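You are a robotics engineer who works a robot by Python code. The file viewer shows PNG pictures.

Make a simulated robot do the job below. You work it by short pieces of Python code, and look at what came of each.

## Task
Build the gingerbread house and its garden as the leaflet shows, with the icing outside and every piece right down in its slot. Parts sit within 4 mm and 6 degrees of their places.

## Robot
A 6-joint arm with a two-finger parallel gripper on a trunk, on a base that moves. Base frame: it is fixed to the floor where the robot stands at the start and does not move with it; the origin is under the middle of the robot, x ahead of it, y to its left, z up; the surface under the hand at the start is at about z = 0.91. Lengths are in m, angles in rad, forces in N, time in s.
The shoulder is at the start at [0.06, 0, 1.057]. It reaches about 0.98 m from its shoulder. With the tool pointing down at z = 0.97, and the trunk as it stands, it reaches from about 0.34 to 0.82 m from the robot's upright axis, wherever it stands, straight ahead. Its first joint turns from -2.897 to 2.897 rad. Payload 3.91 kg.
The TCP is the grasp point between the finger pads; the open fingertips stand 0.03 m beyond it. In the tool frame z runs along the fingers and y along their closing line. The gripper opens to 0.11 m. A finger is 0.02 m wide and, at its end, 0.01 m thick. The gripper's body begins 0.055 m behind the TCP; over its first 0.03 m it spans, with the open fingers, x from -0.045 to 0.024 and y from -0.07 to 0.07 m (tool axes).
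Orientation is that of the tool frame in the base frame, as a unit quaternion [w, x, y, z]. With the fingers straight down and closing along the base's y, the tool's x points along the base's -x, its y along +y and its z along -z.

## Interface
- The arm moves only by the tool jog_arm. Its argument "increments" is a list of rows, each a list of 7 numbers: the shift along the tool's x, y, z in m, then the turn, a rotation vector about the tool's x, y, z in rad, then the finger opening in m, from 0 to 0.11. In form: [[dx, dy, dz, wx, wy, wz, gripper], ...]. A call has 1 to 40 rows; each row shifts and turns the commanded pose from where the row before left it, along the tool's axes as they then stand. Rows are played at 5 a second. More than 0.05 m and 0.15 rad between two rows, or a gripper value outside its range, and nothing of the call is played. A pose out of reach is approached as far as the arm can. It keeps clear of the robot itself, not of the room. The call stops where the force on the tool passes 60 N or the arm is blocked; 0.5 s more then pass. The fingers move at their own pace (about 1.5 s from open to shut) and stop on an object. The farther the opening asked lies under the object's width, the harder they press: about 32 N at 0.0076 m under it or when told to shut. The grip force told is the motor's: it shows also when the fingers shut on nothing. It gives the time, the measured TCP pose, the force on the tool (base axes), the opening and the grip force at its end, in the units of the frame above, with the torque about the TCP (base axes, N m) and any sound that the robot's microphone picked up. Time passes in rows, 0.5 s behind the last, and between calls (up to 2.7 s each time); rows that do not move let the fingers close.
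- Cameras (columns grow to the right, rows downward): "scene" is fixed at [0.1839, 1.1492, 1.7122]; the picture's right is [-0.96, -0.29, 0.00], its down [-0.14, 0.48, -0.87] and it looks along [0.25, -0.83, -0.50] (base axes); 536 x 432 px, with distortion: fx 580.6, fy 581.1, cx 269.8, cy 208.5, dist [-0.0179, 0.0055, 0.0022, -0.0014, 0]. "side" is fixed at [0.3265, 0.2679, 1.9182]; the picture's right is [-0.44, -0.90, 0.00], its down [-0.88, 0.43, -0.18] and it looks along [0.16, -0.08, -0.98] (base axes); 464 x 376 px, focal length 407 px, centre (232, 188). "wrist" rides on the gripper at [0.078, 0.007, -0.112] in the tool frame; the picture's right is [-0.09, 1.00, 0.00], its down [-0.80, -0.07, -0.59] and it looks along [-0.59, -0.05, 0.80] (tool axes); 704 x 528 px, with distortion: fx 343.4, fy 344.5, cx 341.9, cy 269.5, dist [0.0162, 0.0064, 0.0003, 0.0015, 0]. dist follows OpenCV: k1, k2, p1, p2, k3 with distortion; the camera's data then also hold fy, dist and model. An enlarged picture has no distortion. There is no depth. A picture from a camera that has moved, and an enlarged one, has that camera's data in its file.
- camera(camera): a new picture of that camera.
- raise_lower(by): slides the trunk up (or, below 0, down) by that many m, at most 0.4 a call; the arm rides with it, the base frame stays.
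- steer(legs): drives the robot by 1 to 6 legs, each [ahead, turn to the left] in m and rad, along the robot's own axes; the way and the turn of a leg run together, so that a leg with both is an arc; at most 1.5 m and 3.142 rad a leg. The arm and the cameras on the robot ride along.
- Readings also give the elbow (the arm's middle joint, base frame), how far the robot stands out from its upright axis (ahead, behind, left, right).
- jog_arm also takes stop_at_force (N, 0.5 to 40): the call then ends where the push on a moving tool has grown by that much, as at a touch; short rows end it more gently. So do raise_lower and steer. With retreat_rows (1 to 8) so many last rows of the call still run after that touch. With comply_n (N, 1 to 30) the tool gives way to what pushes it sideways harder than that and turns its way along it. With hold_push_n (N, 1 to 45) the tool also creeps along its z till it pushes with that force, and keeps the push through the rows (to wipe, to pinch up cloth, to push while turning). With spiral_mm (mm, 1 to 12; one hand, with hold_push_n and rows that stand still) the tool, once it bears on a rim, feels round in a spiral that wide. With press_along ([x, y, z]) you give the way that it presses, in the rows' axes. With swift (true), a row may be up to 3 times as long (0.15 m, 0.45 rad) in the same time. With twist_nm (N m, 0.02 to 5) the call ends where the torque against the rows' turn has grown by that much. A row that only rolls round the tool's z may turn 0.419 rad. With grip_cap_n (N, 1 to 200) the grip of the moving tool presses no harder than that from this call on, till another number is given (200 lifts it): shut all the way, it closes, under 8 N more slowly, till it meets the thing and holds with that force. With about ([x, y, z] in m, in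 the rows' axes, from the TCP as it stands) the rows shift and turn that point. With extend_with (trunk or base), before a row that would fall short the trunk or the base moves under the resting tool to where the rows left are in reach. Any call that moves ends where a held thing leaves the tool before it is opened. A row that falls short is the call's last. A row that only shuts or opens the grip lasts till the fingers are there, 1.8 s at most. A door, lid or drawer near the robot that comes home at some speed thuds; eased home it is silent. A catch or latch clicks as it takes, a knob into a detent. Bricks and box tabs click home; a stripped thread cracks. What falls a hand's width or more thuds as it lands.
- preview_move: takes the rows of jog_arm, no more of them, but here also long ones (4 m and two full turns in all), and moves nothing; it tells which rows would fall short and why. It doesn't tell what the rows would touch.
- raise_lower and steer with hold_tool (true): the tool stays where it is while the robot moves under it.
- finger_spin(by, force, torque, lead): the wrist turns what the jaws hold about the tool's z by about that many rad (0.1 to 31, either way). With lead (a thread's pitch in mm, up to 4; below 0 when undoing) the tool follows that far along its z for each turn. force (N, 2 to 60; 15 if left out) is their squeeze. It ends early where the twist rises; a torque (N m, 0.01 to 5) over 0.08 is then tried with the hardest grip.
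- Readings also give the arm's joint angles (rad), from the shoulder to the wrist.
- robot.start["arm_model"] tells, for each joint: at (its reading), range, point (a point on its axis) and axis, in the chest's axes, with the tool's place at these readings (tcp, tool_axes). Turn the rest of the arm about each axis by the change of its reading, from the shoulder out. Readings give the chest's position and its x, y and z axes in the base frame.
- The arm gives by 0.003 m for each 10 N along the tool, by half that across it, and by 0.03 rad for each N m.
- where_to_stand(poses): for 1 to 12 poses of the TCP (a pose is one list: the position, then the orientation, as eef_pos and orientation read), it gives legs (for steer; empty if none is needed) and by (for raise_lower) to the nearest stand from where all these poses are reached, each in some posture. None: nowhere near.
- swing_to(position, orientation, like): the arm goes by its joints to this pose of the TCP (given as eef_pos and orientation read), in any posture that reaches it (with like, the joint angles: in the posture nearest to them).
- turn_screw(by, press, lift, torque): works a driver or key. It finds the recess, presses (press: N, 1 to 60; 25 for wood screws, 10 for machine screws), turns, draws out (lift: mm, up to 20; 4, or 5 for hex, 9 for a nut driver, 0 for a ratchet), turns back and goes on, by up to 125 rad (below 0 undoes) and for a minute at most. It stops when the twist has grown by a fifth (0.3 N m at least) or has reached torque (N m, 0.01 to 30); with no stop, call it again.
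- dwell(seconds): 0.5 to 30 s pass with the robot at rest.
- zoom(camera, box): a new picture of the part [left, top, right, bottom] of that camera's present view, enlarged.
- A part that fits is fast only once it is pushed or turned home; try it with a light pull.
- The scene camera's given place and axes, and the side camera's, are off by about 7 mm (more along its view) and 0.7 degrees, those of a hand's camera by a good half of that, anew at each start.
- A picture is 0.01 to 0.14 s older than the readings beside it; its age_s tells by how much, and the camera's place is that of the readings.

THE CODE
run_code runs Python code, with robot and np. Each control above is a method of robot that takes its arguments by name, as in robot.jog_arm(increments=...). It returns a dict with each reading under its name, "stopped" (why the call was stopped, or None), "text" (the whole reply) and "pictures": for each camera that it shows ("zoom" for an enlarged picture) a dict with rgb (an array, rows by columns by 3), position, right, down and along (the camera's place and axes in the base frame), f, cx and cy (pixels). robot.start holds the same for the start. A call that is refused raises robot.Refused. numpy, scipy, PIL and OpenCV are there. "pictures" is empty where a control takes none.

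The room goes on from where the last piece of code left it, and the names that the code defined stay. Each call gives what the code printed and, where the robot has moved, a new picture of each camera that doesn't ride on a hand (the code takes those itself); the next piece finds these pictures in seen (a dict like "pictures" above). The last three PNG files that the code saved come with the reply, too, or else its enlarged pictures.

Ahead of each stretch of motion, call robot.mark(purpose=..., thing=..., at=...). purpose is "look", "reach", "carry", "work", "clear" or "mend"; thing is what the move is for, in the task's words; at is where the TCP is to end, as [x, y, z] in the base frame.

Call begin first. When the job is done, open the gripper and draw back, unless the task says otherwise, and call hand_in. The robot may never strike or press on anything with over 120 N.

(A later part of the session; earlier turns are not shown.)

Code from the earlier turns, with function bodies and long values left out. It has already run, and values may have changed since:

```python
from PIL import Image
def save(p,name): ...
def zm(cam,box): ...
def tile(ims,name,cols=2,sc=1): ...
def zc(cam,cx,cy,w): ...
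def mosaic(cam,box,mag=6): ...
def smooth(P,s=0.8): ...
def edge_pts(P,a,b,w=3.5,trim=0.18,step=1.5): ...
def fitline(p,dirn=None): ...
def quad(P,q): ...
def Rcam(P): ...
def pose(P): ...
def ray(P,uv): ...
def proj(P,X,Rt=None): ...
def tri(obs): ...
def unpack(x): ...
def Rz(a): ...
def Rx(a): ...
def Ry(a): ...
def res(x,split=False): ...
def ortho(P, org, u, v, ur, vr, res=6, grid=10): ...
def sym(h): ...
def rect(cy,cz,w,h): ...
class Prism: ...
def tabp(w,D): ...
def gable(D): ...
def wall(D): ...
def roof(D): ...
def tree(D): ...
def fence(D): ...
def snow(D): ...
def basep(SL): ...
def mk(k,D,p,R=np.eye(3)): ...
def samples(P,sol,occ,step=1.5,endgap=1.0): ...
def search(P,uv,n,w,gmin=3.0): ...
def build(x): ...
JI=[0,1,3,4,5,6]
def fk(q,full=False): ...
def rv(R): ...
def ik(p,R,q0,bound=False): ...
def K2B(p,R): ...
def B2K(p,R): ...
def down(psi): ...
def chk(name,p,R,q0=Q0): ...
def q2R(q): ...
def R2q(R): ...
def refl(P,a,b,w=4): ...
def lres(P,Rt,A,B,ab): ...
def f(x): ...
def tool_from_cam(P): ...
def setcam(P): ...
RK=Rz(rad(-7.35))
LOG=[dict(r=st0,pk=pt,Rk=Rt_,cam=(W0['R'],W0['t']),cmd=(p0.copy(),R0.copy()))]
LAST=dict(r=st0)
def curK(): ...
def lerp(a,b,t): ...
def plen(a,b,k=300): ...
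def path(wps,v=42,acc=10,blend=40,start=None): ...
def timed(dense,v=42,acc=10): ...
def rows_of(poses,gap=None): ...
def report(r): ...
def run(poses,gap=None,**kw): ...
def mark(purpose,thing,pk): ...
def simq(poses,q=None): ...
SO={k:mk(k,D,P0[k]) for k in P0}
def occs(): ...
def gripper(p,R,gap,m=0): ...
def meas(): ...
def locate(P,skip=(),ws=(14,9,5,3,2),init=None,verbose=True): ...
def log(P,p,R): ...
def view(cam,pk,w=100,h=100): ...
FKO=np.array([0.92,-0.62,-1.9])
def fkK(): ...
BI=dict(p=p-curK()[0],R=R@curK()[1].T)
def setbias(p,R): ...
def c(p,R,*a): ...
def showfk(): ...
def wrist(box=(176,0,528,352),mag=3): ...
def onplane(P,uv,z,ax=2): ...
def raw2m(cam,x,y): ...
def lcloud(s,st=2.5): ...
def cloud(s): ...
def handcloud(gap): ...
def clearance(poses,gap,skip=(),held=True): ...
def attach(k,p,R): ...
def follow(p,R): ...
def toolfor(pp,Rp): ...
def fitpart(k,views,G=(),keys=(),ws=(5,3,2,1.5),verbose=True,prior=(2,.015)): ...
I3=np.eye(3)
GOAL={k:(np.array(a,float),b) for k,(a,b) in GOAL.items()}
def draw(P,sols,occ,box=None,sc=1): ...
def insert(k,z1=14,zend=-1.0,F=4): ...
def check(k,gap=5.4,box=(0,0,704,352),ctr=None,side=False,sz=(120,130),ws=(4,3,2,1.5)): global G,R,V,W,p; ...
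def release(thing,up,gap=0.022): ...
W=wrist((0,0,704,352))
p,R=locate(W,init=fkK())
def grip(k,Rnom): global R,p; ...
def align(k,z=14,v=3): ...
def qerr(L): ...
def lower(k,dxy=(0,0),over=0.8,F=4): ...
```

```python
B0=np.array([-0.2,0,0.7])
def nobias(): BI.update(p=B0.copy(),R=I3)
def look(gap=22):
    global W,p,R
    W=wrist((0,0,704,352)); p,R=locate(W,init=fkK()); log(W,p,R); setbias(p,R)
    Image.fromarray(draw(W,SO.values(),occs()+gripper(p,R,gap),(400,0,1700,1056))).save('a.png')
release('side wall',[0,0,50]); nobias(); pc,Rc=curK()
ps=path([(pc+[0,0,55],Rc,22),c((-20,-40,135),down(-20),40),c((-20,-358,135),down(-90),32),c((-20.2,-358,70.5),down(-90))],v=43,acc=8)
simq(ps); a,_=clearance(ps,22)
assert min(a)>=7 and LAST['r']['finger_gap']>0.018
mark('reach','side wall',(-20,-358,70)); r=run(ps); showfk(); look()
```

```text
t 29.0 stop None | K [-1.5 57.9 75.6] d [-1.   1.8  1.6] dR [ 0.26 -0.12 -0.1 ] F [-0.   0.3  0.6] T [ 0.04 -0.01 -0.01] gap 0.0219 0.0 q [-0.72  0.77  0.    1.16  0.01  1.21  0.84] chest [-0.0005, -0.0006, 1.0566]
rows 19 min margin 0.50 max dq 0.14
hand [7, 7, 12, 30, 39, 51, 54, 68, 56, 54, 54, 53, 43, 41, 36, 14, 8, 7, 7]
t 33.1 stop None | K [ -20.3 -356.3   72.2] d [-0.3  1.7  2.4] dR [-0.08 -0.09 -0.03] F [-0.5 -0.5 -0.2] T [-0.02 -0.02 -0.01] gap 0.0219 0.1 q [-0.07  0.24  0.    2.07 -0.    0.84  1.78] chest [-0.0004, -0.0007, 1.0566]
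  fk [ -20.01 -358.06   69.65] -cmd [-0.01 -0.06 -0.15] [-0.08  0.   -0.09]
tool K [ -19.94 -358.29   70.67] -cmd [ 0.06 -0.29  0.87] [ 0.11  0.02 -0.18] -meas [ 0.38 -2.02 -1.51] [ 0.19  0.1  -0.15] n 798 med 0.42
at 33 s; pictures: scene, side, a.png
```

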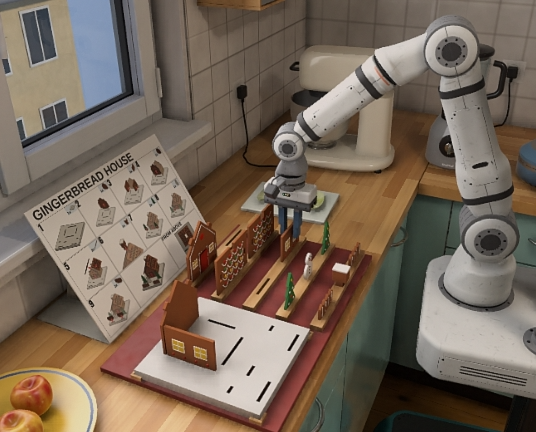

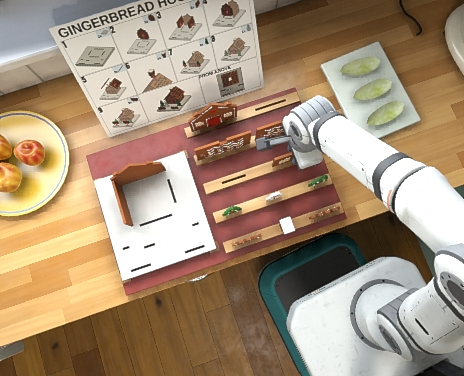

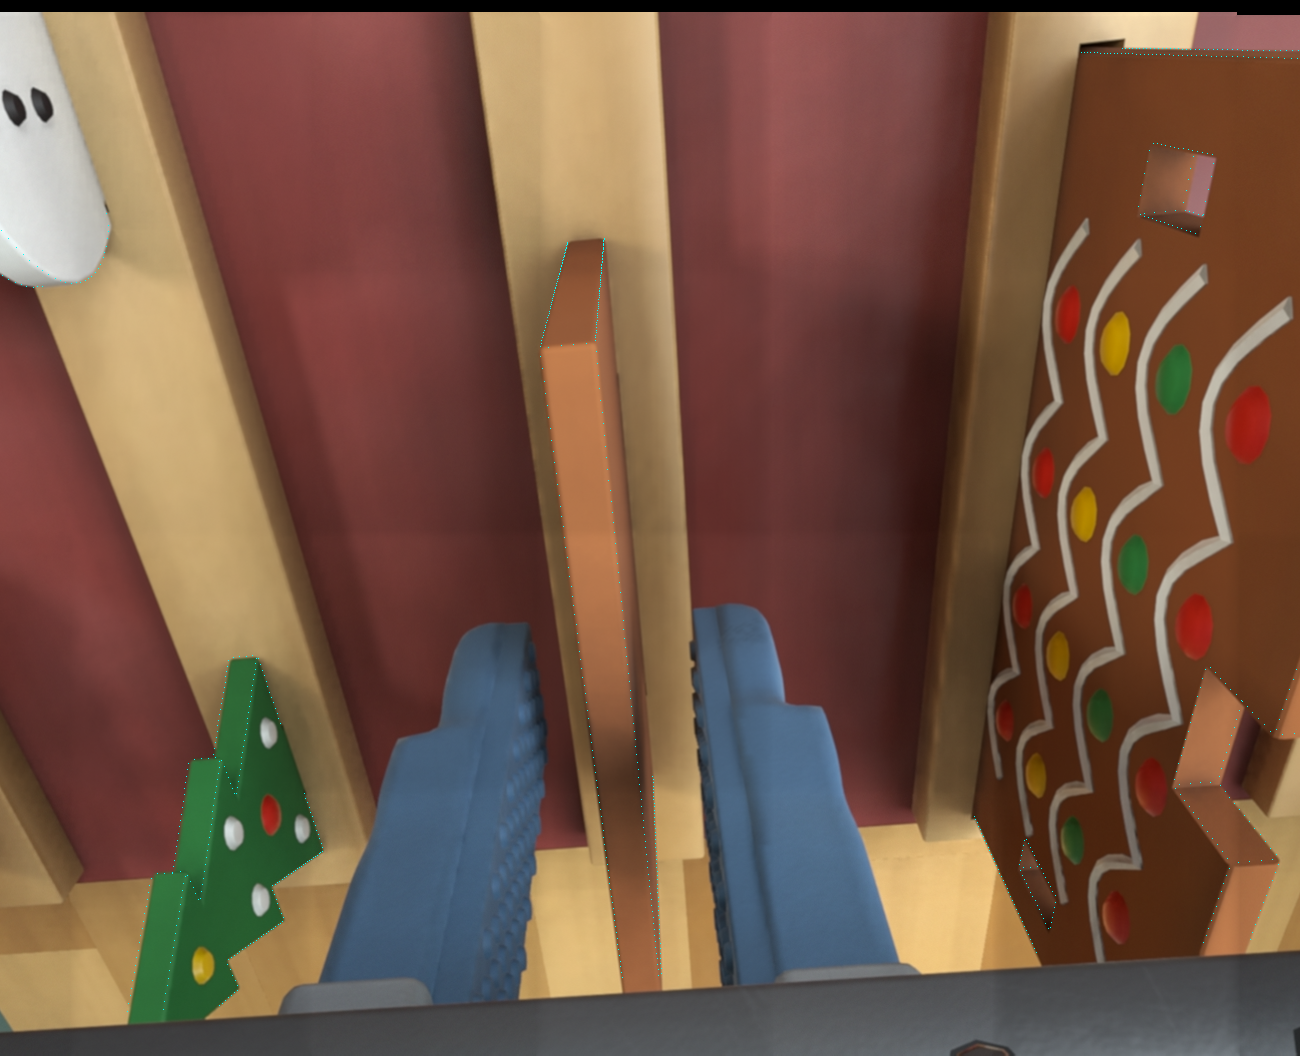

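```python
def survey(ks,ctr=(0,0,50),sz=(130,130),ssz=(110,100)):
    V_=view('scene',ctr,*sz); S_=view('side',ctr,*ssz)
    for k in ks: fitpart(k,[V_,S_],ws=(4,3,2,1.5))
    Image.fromarray(draw(V_,SO.values(),occs(),None,1.6)).save('s1.png'); Image.fromarray(draw(S_,SO.values(),occs(),None,1.8)).save('s2.png')
    return V_,S_
_=survey(['GB','W1'])
def slowend(ps,tail):
    # append an eased straight tail to a path that still moves
    return ps+tail
def path2(wps,v=43,acc=8,dec=4.0):
    W_=[curK()]+[(np.array(w[0],float),w[1]) for w in wps]; bl=[w[2] if len(w)>2 else 40 for w in wps]; dense=[W_[0]]
    def line(b):
        a=dense[-1]; n=max(1,int(plen(a,b)/2)); dense.extend([lerp(a,b,(i+1)/n) for i in range(n)])
    for i in range(1,len(W_)-1):
        a=lerp(W_[i],W_[i-1],min(bl[i-1]/max(plen(W_[i],W_[i-1]),1e-6),.5 if i>1 else 1)); b=lerp(W_[i],W_[i+1],min(bl[i-1]/max(plen(W_[i],W_[i+1]),1e-6),.5 if i<len(W_)-2 else 1))
        line(a); dense.extend([lerp(lerp(a,W_[i],t),lerp(W_[i],b,t),t) for t in np.linspace(0,1,21)[1:]])
    line(W_[-1]); return timed2(dense,v,acc,dec)
def timed2(dense,v=43,acc=8,dec=4.0):
    s=np.r_[0,np.cumsum([plen(a,b)+1e-9 for a,b in zip(dense,dense[1:])])]; L=s[-1]
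    for n in range(1,400):
        i=np.arange(n); j=n-i-.5; sp=np.minimum(np.minimum((i+.5)*acc,dec*(0.4*j+0.22*j*j)),v)
        if sp.sum()>=L: break
    out=[]
    for x in np.cumsum(sp)*L/sp.sum():
        j=max(min(np.searchsorted(s,x),len(s)-1),1); out.append(lerp(dense[j-1],dense[j],(x-s[j-1])/(s[j]-s[j-1])))
    return out
assert abs(np.degrees(rv(SO['GB'].R@GOAL['GB'][1].T)[1]))<0.6
grip('W2',down(-90)); nobias(); pc,Rc=curK()
ps=path2([(pc+[0,0,55],Rc,32),c((-20,-200,126),down(-40),60),c((-16,-57,122),down(0),25),c(*toolfor((-1,-57,14),GOAL['W2'][1]))])
simq(ps); a,b=clearance(ps,6)
assert min(a)>=12 and min(b[3:-6])>=10
mark('carry','side wall',(0,-57,76)); r=run(ps); showfk(); _=check('W2')
```

```text
GB [55.08  0.42  0.04] n [536, 538] med 0.15 {} err [0.08 0.42 0.04] [0.1  0.13 0.01]
W1 [-0.4  56.8  -0.36] n [391, 397] med 0.21 {} err [-0.4  -0.2  -0.36] [0.05 0.11 0.02]
t 33.9 stop None | K [ -20.3 -356.2   72.1] d [-0.3  1.8  2.3] dR [-0.08 -0.09 -0.03] F [0.2 0.2 0.3] T [-0.02 -0.01  0.  ] gap 0.0047 31.6 q [-0.07  0.24  0.    2.07 -0.    0.84  1.78] chest [-0.0005, -0.0007, 1.0566]
  in hand [ 0.18  0.28 76.12] [-0.02 -0.11 -0.18]
rows 19 min margin 0.50 max dq 0.10
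hand [49, 54, 57, 60, 59, 58, 57, 57, 57, 57, 57, 59, 67, 61, 56, 46, 37, 34, 33]
part [0, 3, 23, 41, 42, 42, 42, 40, 34, 29, 25, 21, 31, 28, 15, 8, 4, 2, 2]
t 38.0 stop None | K [ -1.  -56.6  91. ] d [-0.5  0.6  1.6] dR [-0.23 -0.12 -0.33] F [-0.8 -0.7 -1. ] T [ 0.01 -0.01  0.04] gap 0.0047 31.5 q [-0.59  0.55  0.    1.51 -0.    1.08  0.73] chest [-0.0005, -0.0007, 1.0566]
  fk [  0.54 -58.19  90.12] -cmd [ 1.02 -0.91  0.71] [-0.16 -0.15 -0.47]
tool K [  0.38 -58.16  90.22] -cmd [ 0.86 -0.88  0.81] [-0.24  0.25 -0.44] -meas [ 1.38 -1.52 -0.75] [-0.01  0.38 -0.11] n 770 med 0.35
W2 [ -0.15 -58.28  14.37] n [459, 275] med 0.24 {} err [-0.15 -1.28 14.37] [-0.18  0.07 -0.38]
  in hand [ 0.05  0.19 75.86]
at 38 s; pictures: scene, side, s2.png, a.png, b.png
```

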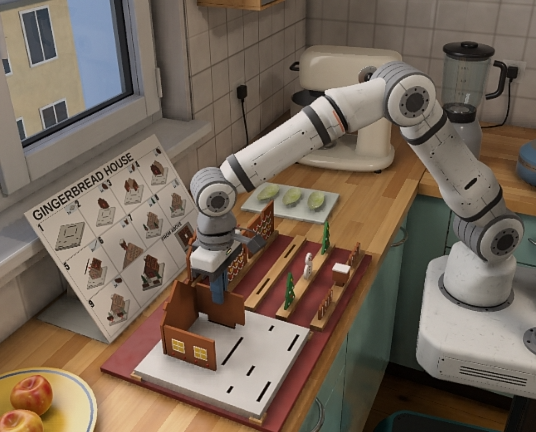

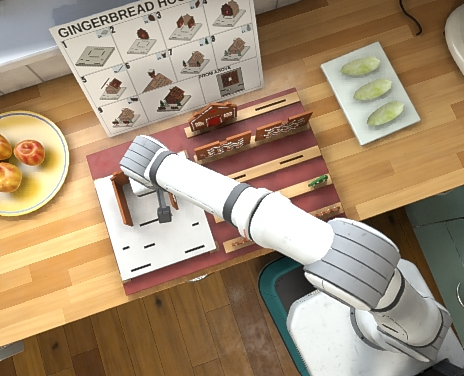

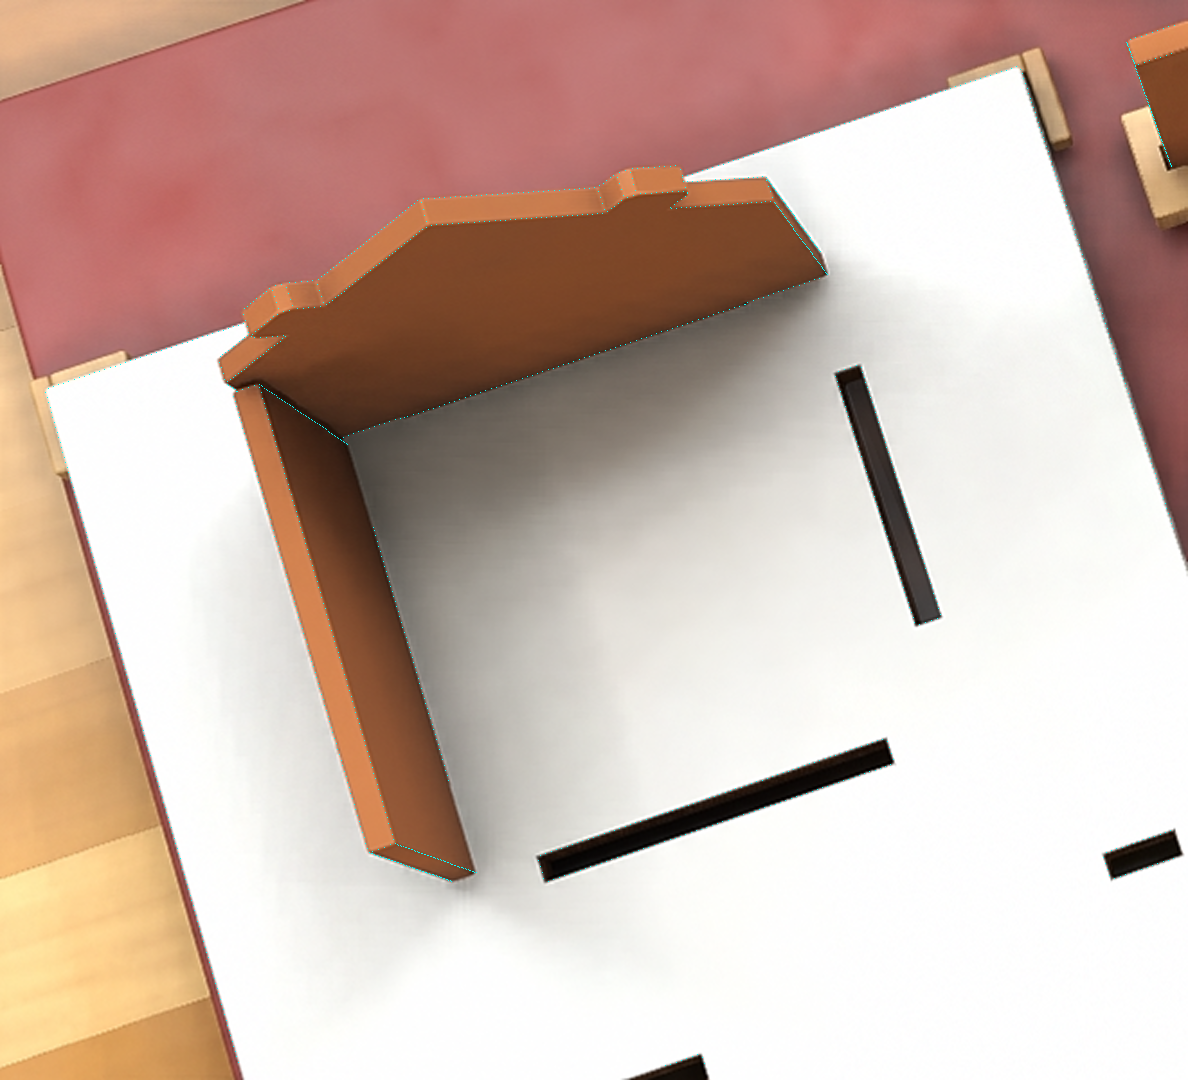

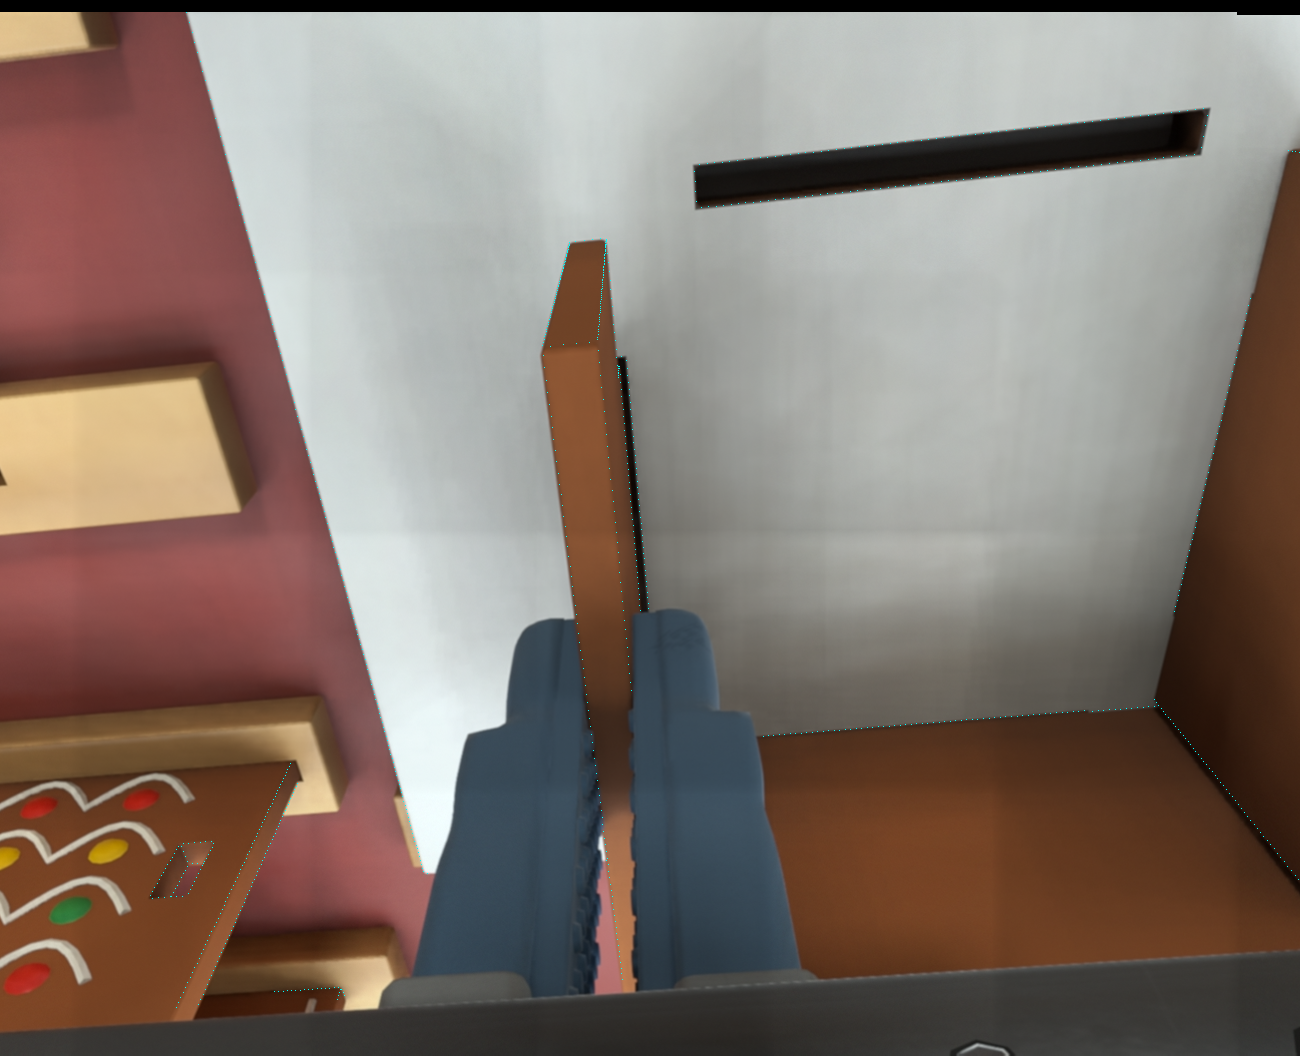

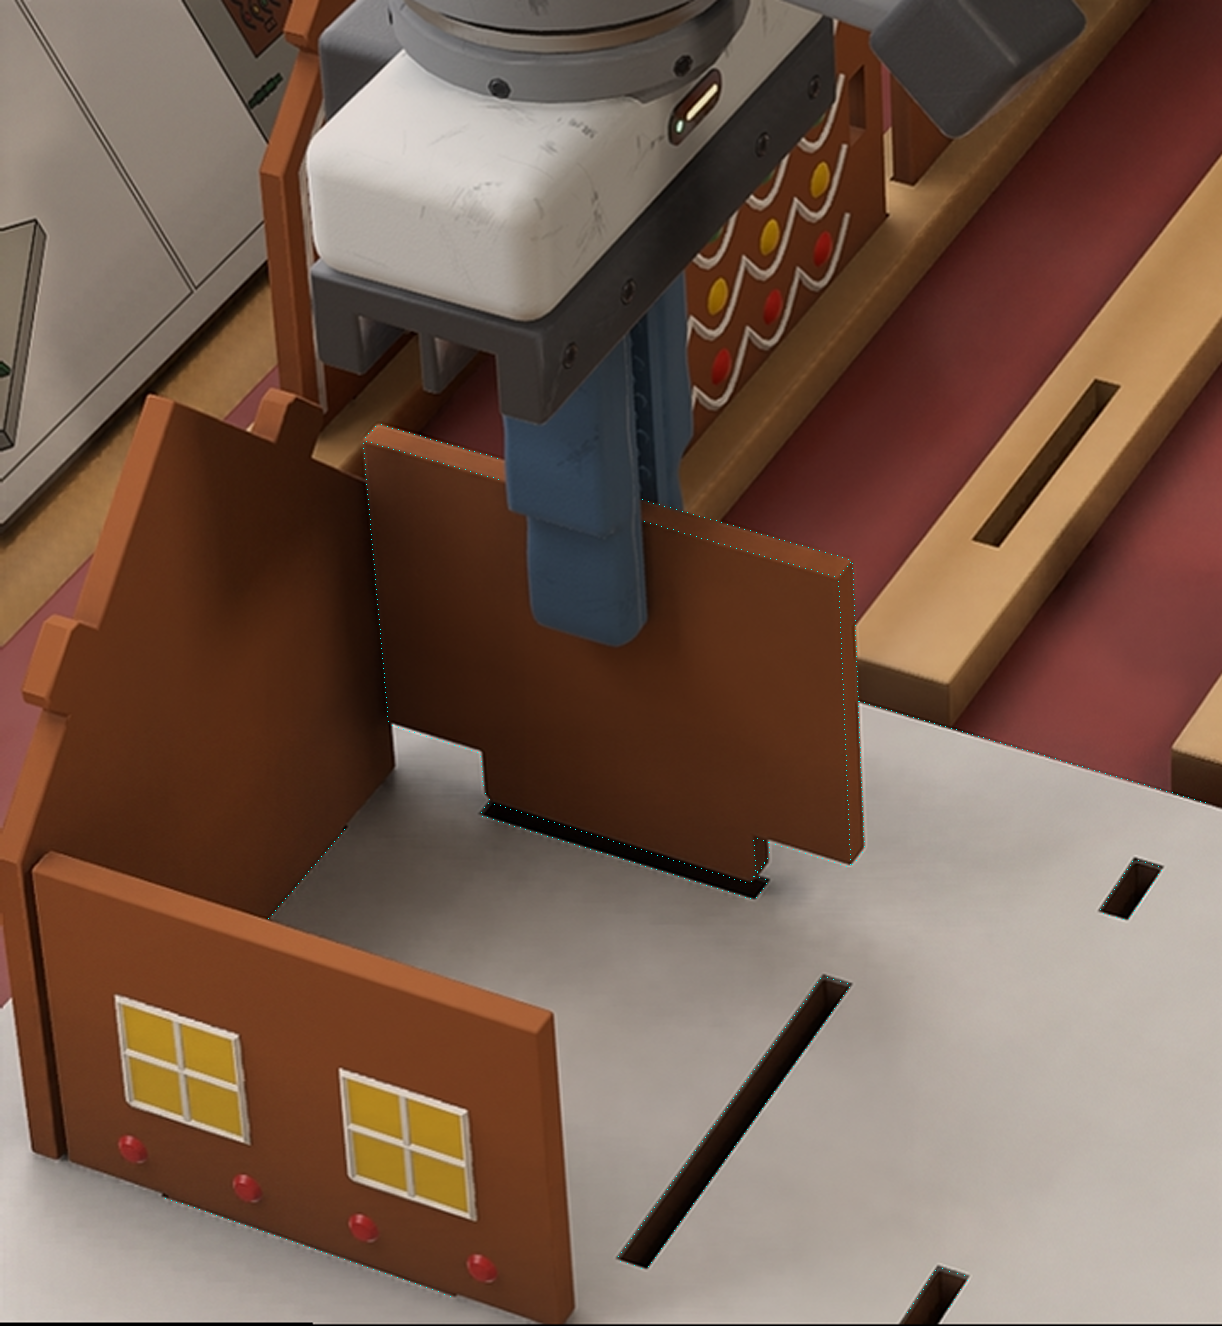

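```python
def taberr(k):
    s_=SO[k]; g,Rg=GOAL[k]; e=s_.p+s_.R@[0,0,-12]-g; el=Rg.T@e; yaw=rv(s_.R@Rg.T)[2]
    hw=dict(G=40,W=30,T=8,S=13,F=24)[k[0]]
    return e,abs(el[0])+abs(yaw)*hw,abs(el[1]),yaw
def nudge(k,gain=0.75,z=13.2):
    e,a,b,yaw=taberr(k); pc,Rc=curK(); dz=min(z-SO[k].p[2],0)
    r=run([(pc+np.r_[-gain*e[:2],dz],Rz(-gain*yaw)@Rc)],stop_at_force=4); return r
def seat(k,tol=0.42,**kw):
    for i in range(3):
        e,a,b,yaw=taberr(k); print('  tab',e.round(2),'across %.2f along %.2f'%(a,b))
        if a<tol and b<0.9: break
        nudge(k); check(k,**kw)
    else:
        e,a,b,yaw=taberr(k)
        if not(a<tol and b<0.9): print('not lined up'); return False
    r=lower(k,over=0.0); check(k,**kw); return SO[k].p[2]<1.3
print(seat('W2'))
```

```text
tab [-0.16 -1.32  2.37] across 1.52 along 0.16
t 38.7 stop None | K [  0.2 -54.6  89.2] d [0.5 1.7 0.9] dR [-0.23 -0.12 -0.27] F [ 0.4  0.5 -0.3] T [-0.04 -0.02  0.03] gap 0.0047 31.7 q [-0.59  0.56  0.    1.5  -0.    1.08  0.72] chest [-0.0005, -0.0007, 1.0566]
tool K [  1.56 -57.23  88.39] -cmd [ 1.92 -0.94  0.14] [-0.27  0.27 -0.21] -meas [ 1.41 -2.66 -0.78] [-0.04  0.4   0.06] n 760 med 0.33
W2 [  0.71 -56.94  12.25] n [454, 264] med 0.24 {} err [ 0.71  0.06 12.25] [ 0.44  0.33 -0.02]
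  in hand [ 0.34  0.64 76.14]
  tab [0.64 0.15 0.25] across 0.16 along 0.64
t 40.5 stop None | K [ -0.9 -55.6  77.2] d [-0.6  0.7  1.2] dR [-0.22 -0.24 -0.39] F [ 0.7  0.2 -0.8] T [ 0.01 -0.06 -0.02] gap 0.0047 32.3 q [-0.59  0.57  0.    1.52 -0.    1.05  0.72] chest [-0.0003, -0.0006, 1.0566]
  fk [ -0.24 -56.52  76.43] -cmd [ 0.12 -0.23  0.43] [-0.08 -0.24 -0.3 ]
tool K [ -0.14 -56.82  76.46] -cmd [ 0.22 -0.53  0.46] [-0.3   0.22 -0.24] -meas [ 0.79 -1.2  -0.72] [-0.08  0.46  0.14] n 620 med 0.30
W2 [ -0.6  -57.06   0.58] n [376, 261] med 0.12 {} err [-0.6  -0.06  0.58] [-0.23  0.08  0.08]
  in hand [ 0.03  0.16 75.88]
True
at 40 s; pictures: scene, side, a.png, b.png
```

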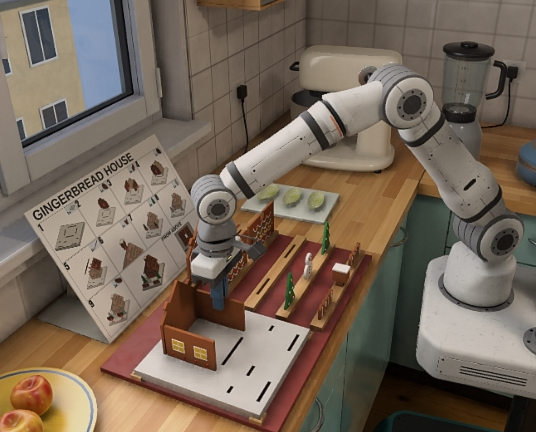

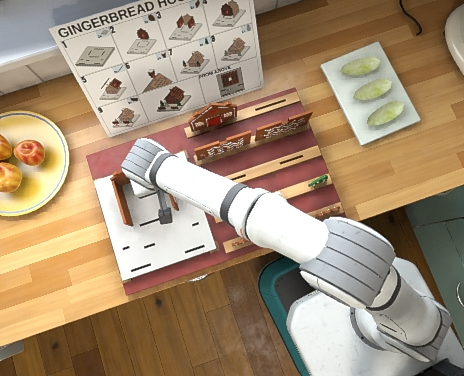

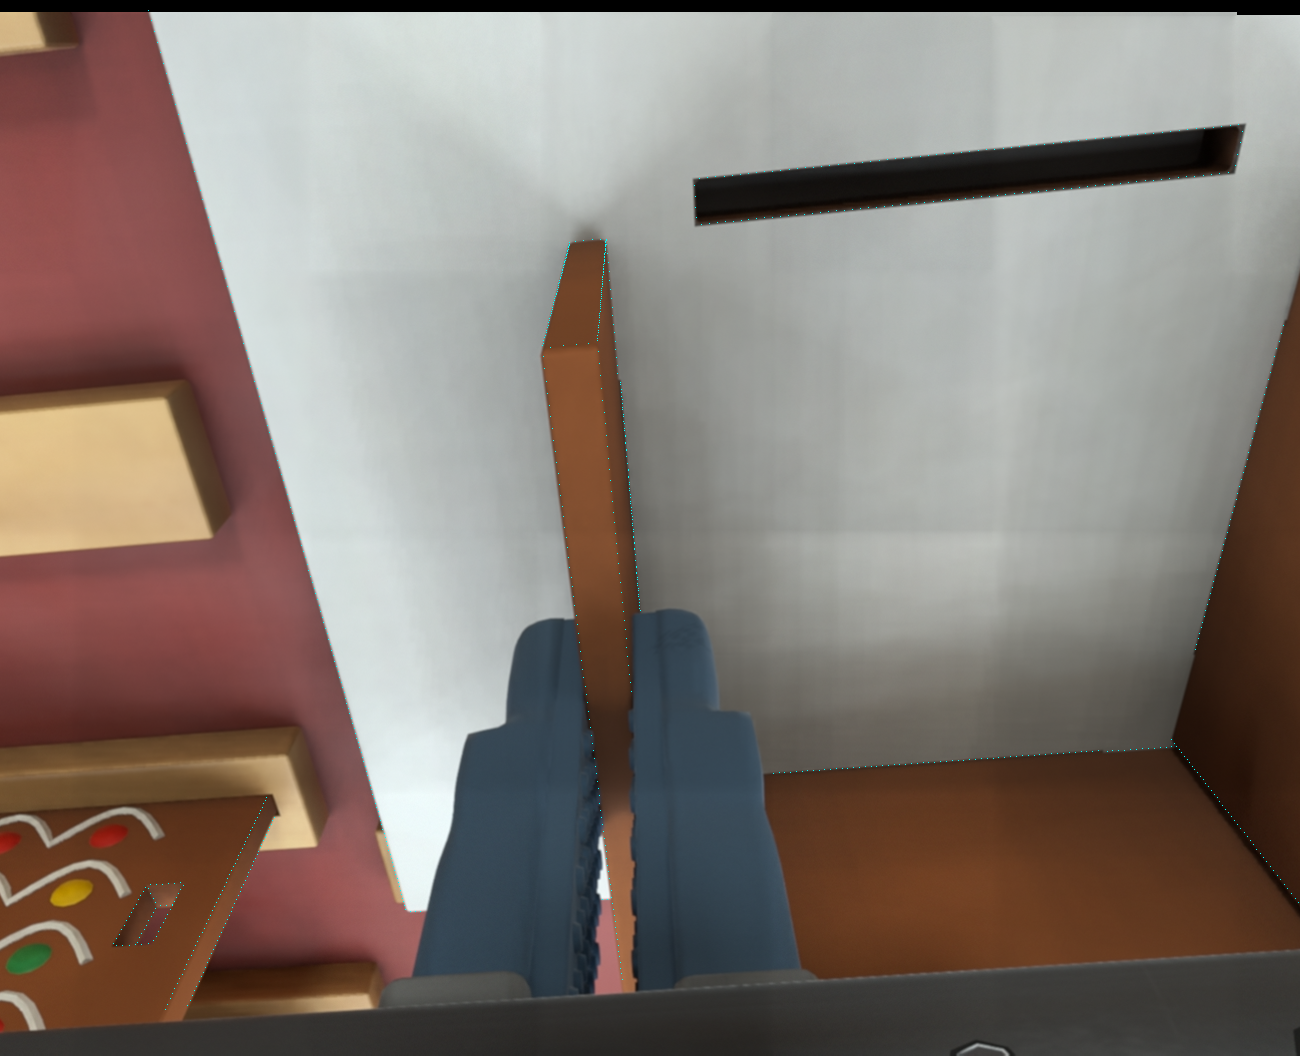

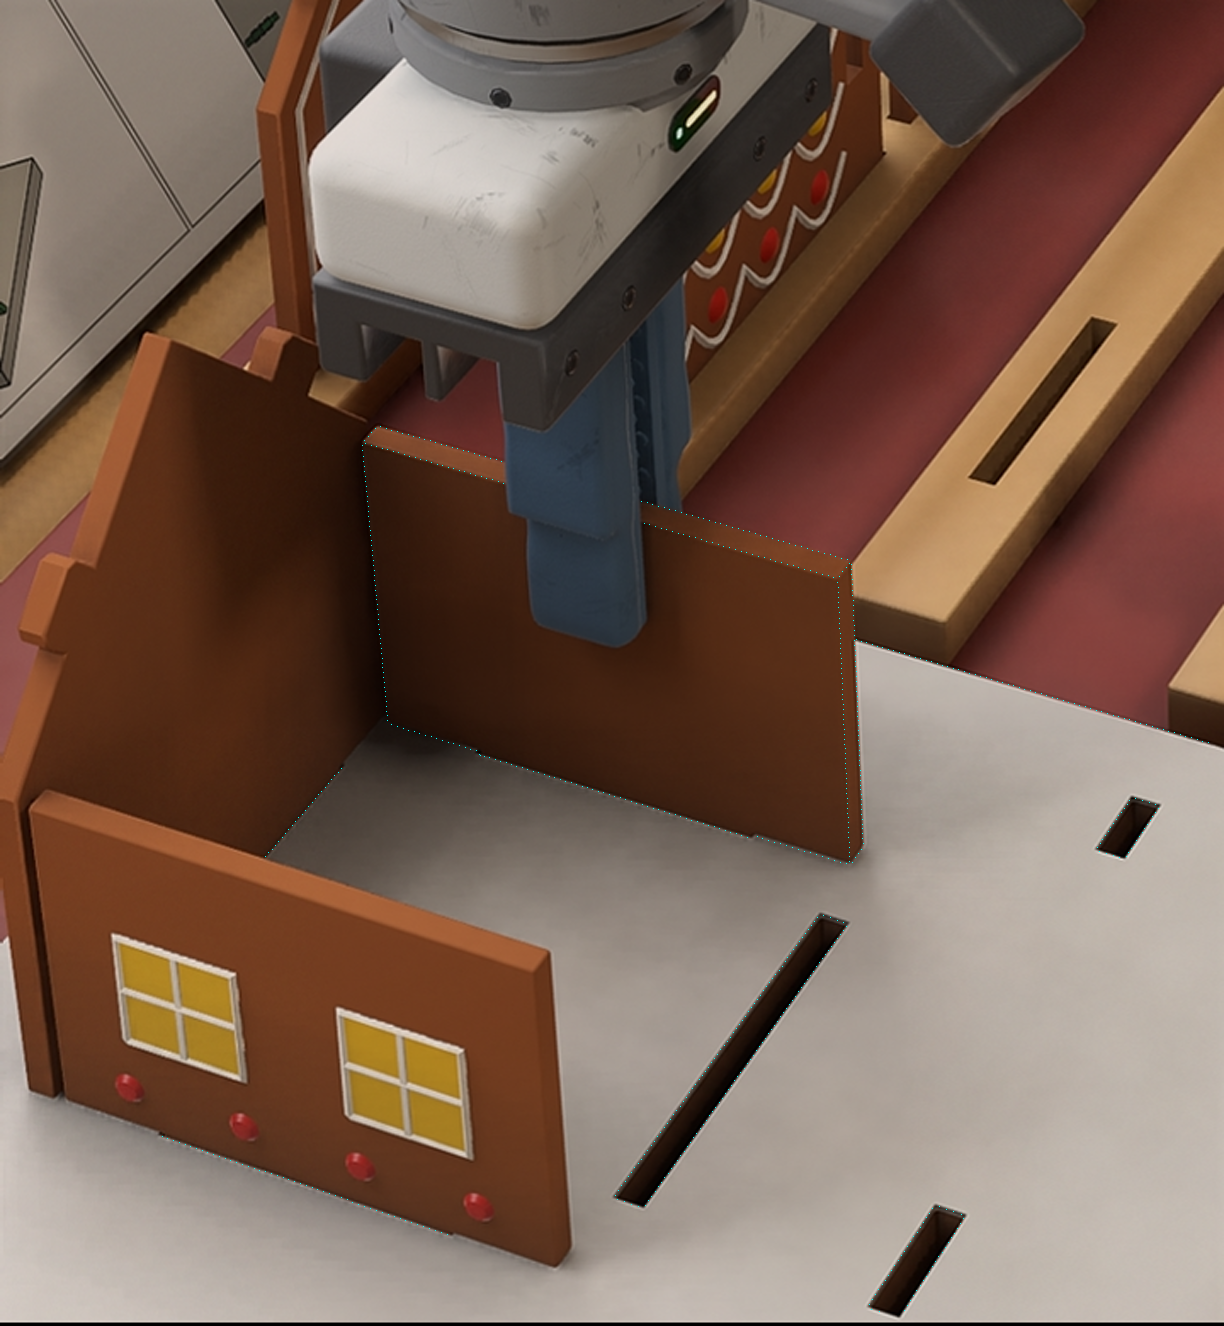

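```python
release('side wall',[0,0,50]); B0=np.array([0.1,-0.3,0.6]); nobias(); pc,Rc=curK()
ps=path2([(pc+[0,0,95],Rc,62),c((129.6,-208,200),down(-90),40),c((129.6,-208,125),down(-90))],dec=6)
simq(ps); a,_=clearance(ps,22)
assert min(a)>=7 and LAST['r']['finger_gap']>0.018
mark('reach','front gable',(130,-208,125)); r=run(ps); showfk(); look(); _=survey(['GB','W1','W2'])
```

```text
t 41.0 stop None | K [ -1.5 -54.8  75.9] d [-1.2  1.5 -0.1] dR [-0.22 -0.24 -0.39] F [-0.1 -0.   0.1] T [-0.02 -0.01  0.01] gap 0.0217 0.0 q [-0.6   0.57  0.    1.52 -0.    1.05  0.72] chest [-0.0004, -0.0007, 1.0566]
rows 20 min margin 0.63 max dq 0.11
hand [7, 7, 14, 39, 46, 50, 57, 65, 71, 73, 70, 62, 50, 44, 42, 17, 8, 8, 8, 8]
t 45.2 stop None | K [ 129.6 -207.9  128. ] d [ 0.1 -0.2  3.6] dR [-0.    0.   -0.19] F [ 0.5 -0.1 -0.9] T [-0.    0.03  0.03] gap 0.0217 0.1 q [-0.26  0.6   0.    1.32  0.    1.22  1.96] chest [-0.0004, -0.0007, 1.0566]
  fk [ 129.66 -208.8   126.39] -cmd [ 0.16 -1.1   1.99] [ 0.02 -0.03 -0.11]
tool K [ 129.35 -208.93  126.62] -cmd [-0.15 -1.23  2.22] [ 0.19  0.12 -0.18] -meas [-0.28 -1.07 -1.35] [0.19 0.12 0.01] n 796 med 0.48
GB [55.14  0.43  0.16] n [469, 518] med 0.19 {} err [0.14 0.43 0.16] [0.05 0.07 0.06]
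W1 [-0.45 56.9  -0.36] n [397, 396] med 0.21 {} err [-0.45 -0.1  -0.36] [ 0.12  0.13 -0.02]
W2 [ -0.49 -57.15  -0.28] n [394, 391] med 0.25 {} err [-0.49 -0.15 -0.28] [0.07 0.06 0.07]
at 45 s; pictures: scene, side, a.png, s1.png, s2.png
```

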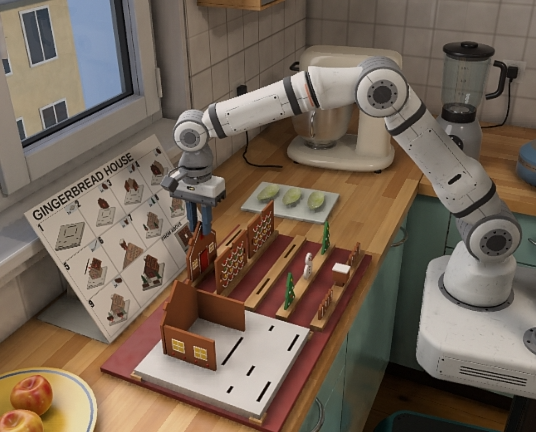

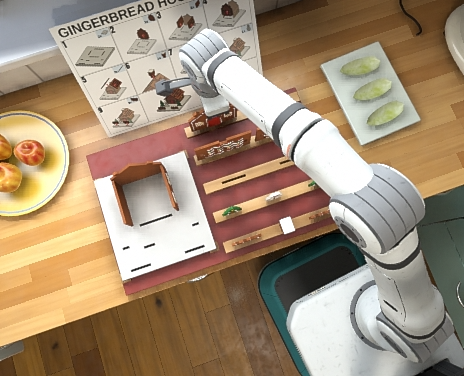

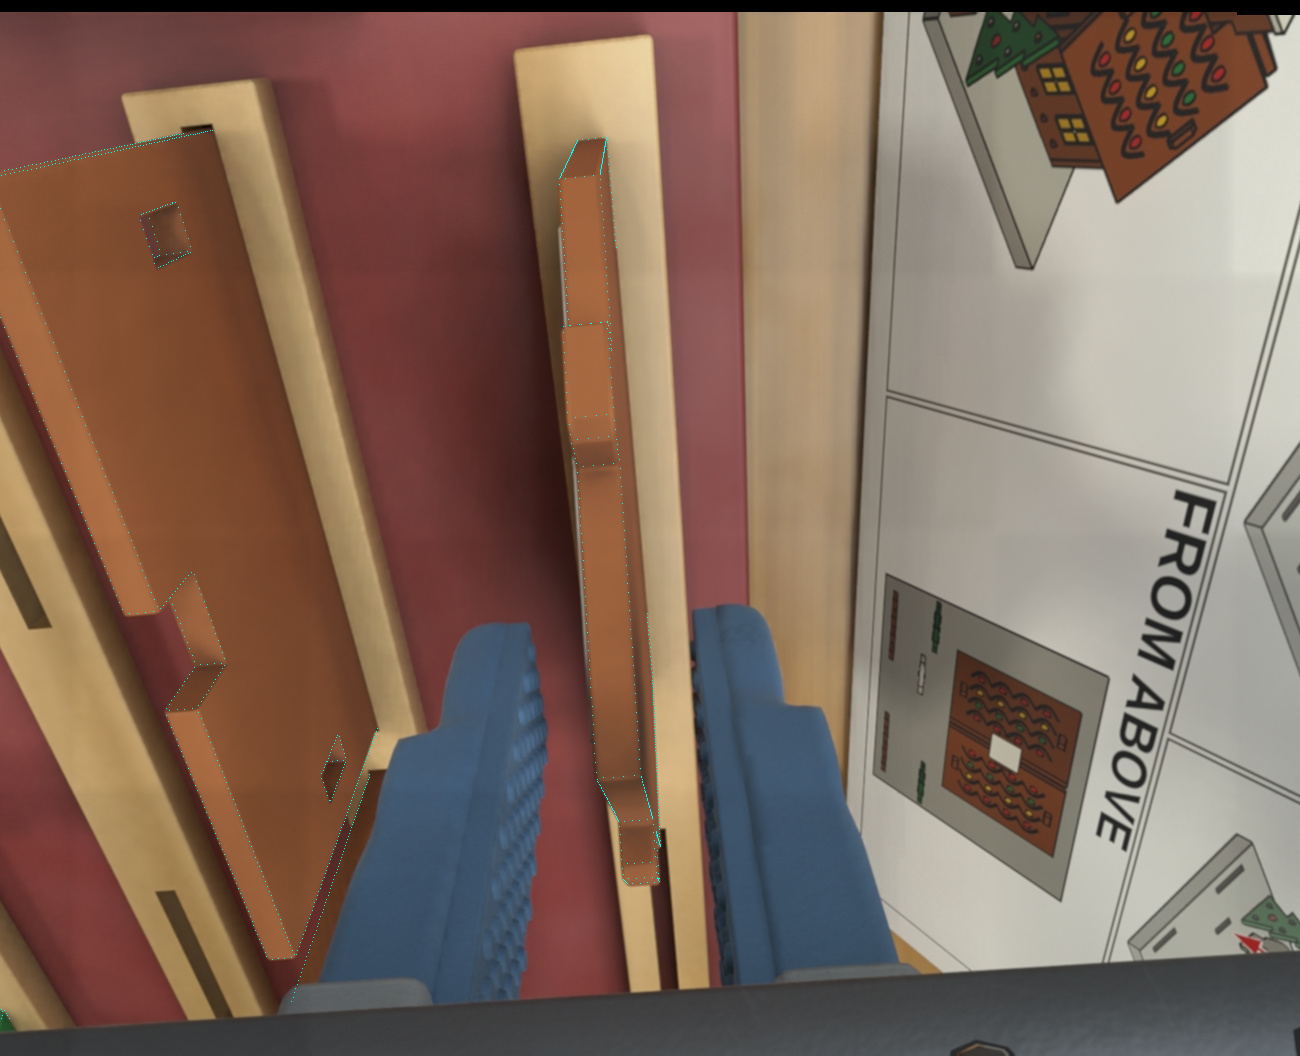

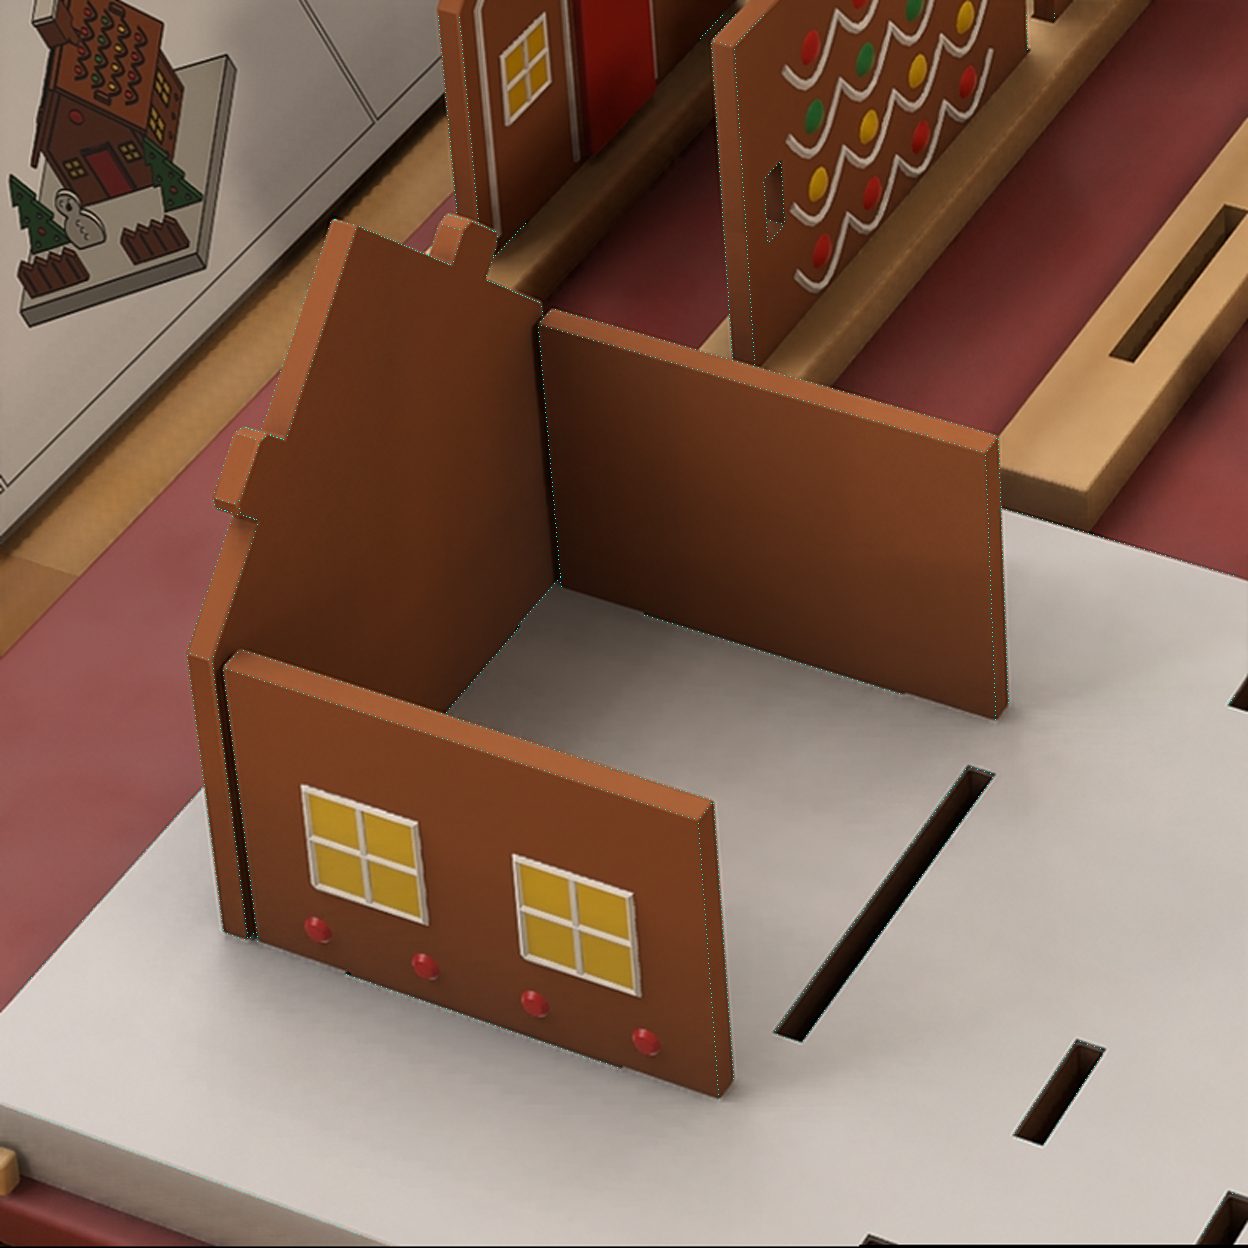

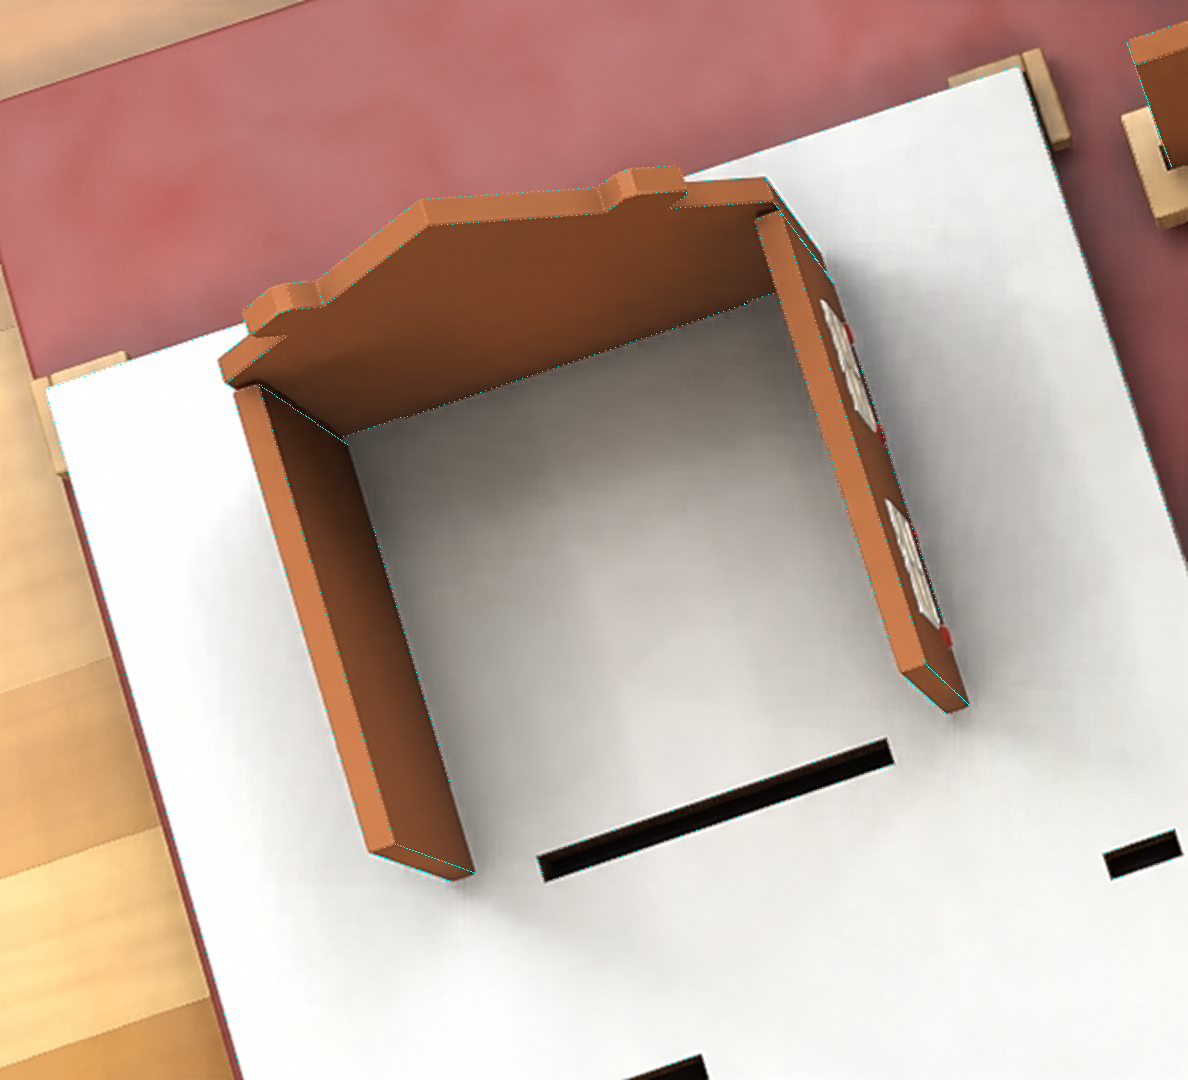

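```python
grip('GF',down(-90)); nobias(); pc,Rc=curK()
ps=path2([(pc+[0,0,128],Rc,55),c((20,-165,256),down(-90),50),c((-82,-60,240),down(-90),45),c((-72,0,175),down(-90),28),c(*toolfor((-56.3,0,14.2),I3))])
simq(ps); a,b=clearance(ps,6)
assert min(a)>=12 and min(b[3:-6])>=12
mark('carry','front gable',(-55,0,132)); r=run(ps); showfk(); _=check('GF')
```

```text
t 45.9 stop None | K [ 129.8 -207.8  127.7] d [ 0.3 -0.1  3.3] dR [-0.    0.   -0.19] F [ 0.4  0.6 -0.2] T [ 0.02 -0.01 -0.01] gap 0.0053 31.8 q [-0.26  0.6   0.    1.32  0.    1.22  1.96] chest [-0.0004, -0.0007, 1.0566]
  in hand [  0.56   0.28 131.76] [-0.12 -0.19 -0.18]
rows 18 min margin 0.53 max dq 0.12
hand [61, 65, 76, 95, 99, 99, 99, 99, 99, 99, 99, 99, 99, 84, 74, 67, 64, 64]
part [1, 2, 21, 48, 66, 46, 28, 38, 52, 34, 29, 24, 20, 14, 8, 4, 2, 2]
t 49.8 stop None | K [-56.8  -1.4 146.2] d [-0.1 -0.7  0.8] dR [-0.19  0.   -0.19] F [0.1 0.4 0.5] T [-0.01 -0.02  0.01] gap 0.0053 31.9 q [-0.73  0.51  0.    1.43  0.    1.21  2.43] chest [-0.0004, -0.0006, 1.0566]
  fk [-56.25  -1.55 144.74] -cmd [ 0.43 -0.85 -0.62] [-0.29  0.09 -0.17]
tool K [-56.16  -1.15 145.13] -cmd [ 0.52 -0.45 -0.23] [-0.1   0.13 -0.21] -meas [ 0.65  0.27 -1.05] [ 0.09  0.13 -0.02] n 1358 med 0.32
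GF [-55.82  -0.57  13.66] n [544, 426] med 0.31 {} err [-0.82 -0.57 13.66] [-0.12 -0.27  0.07]
  in hand [  0.38   0.64 131.47]
at 50 s; pictures: scene, side, a.png, b.png
```

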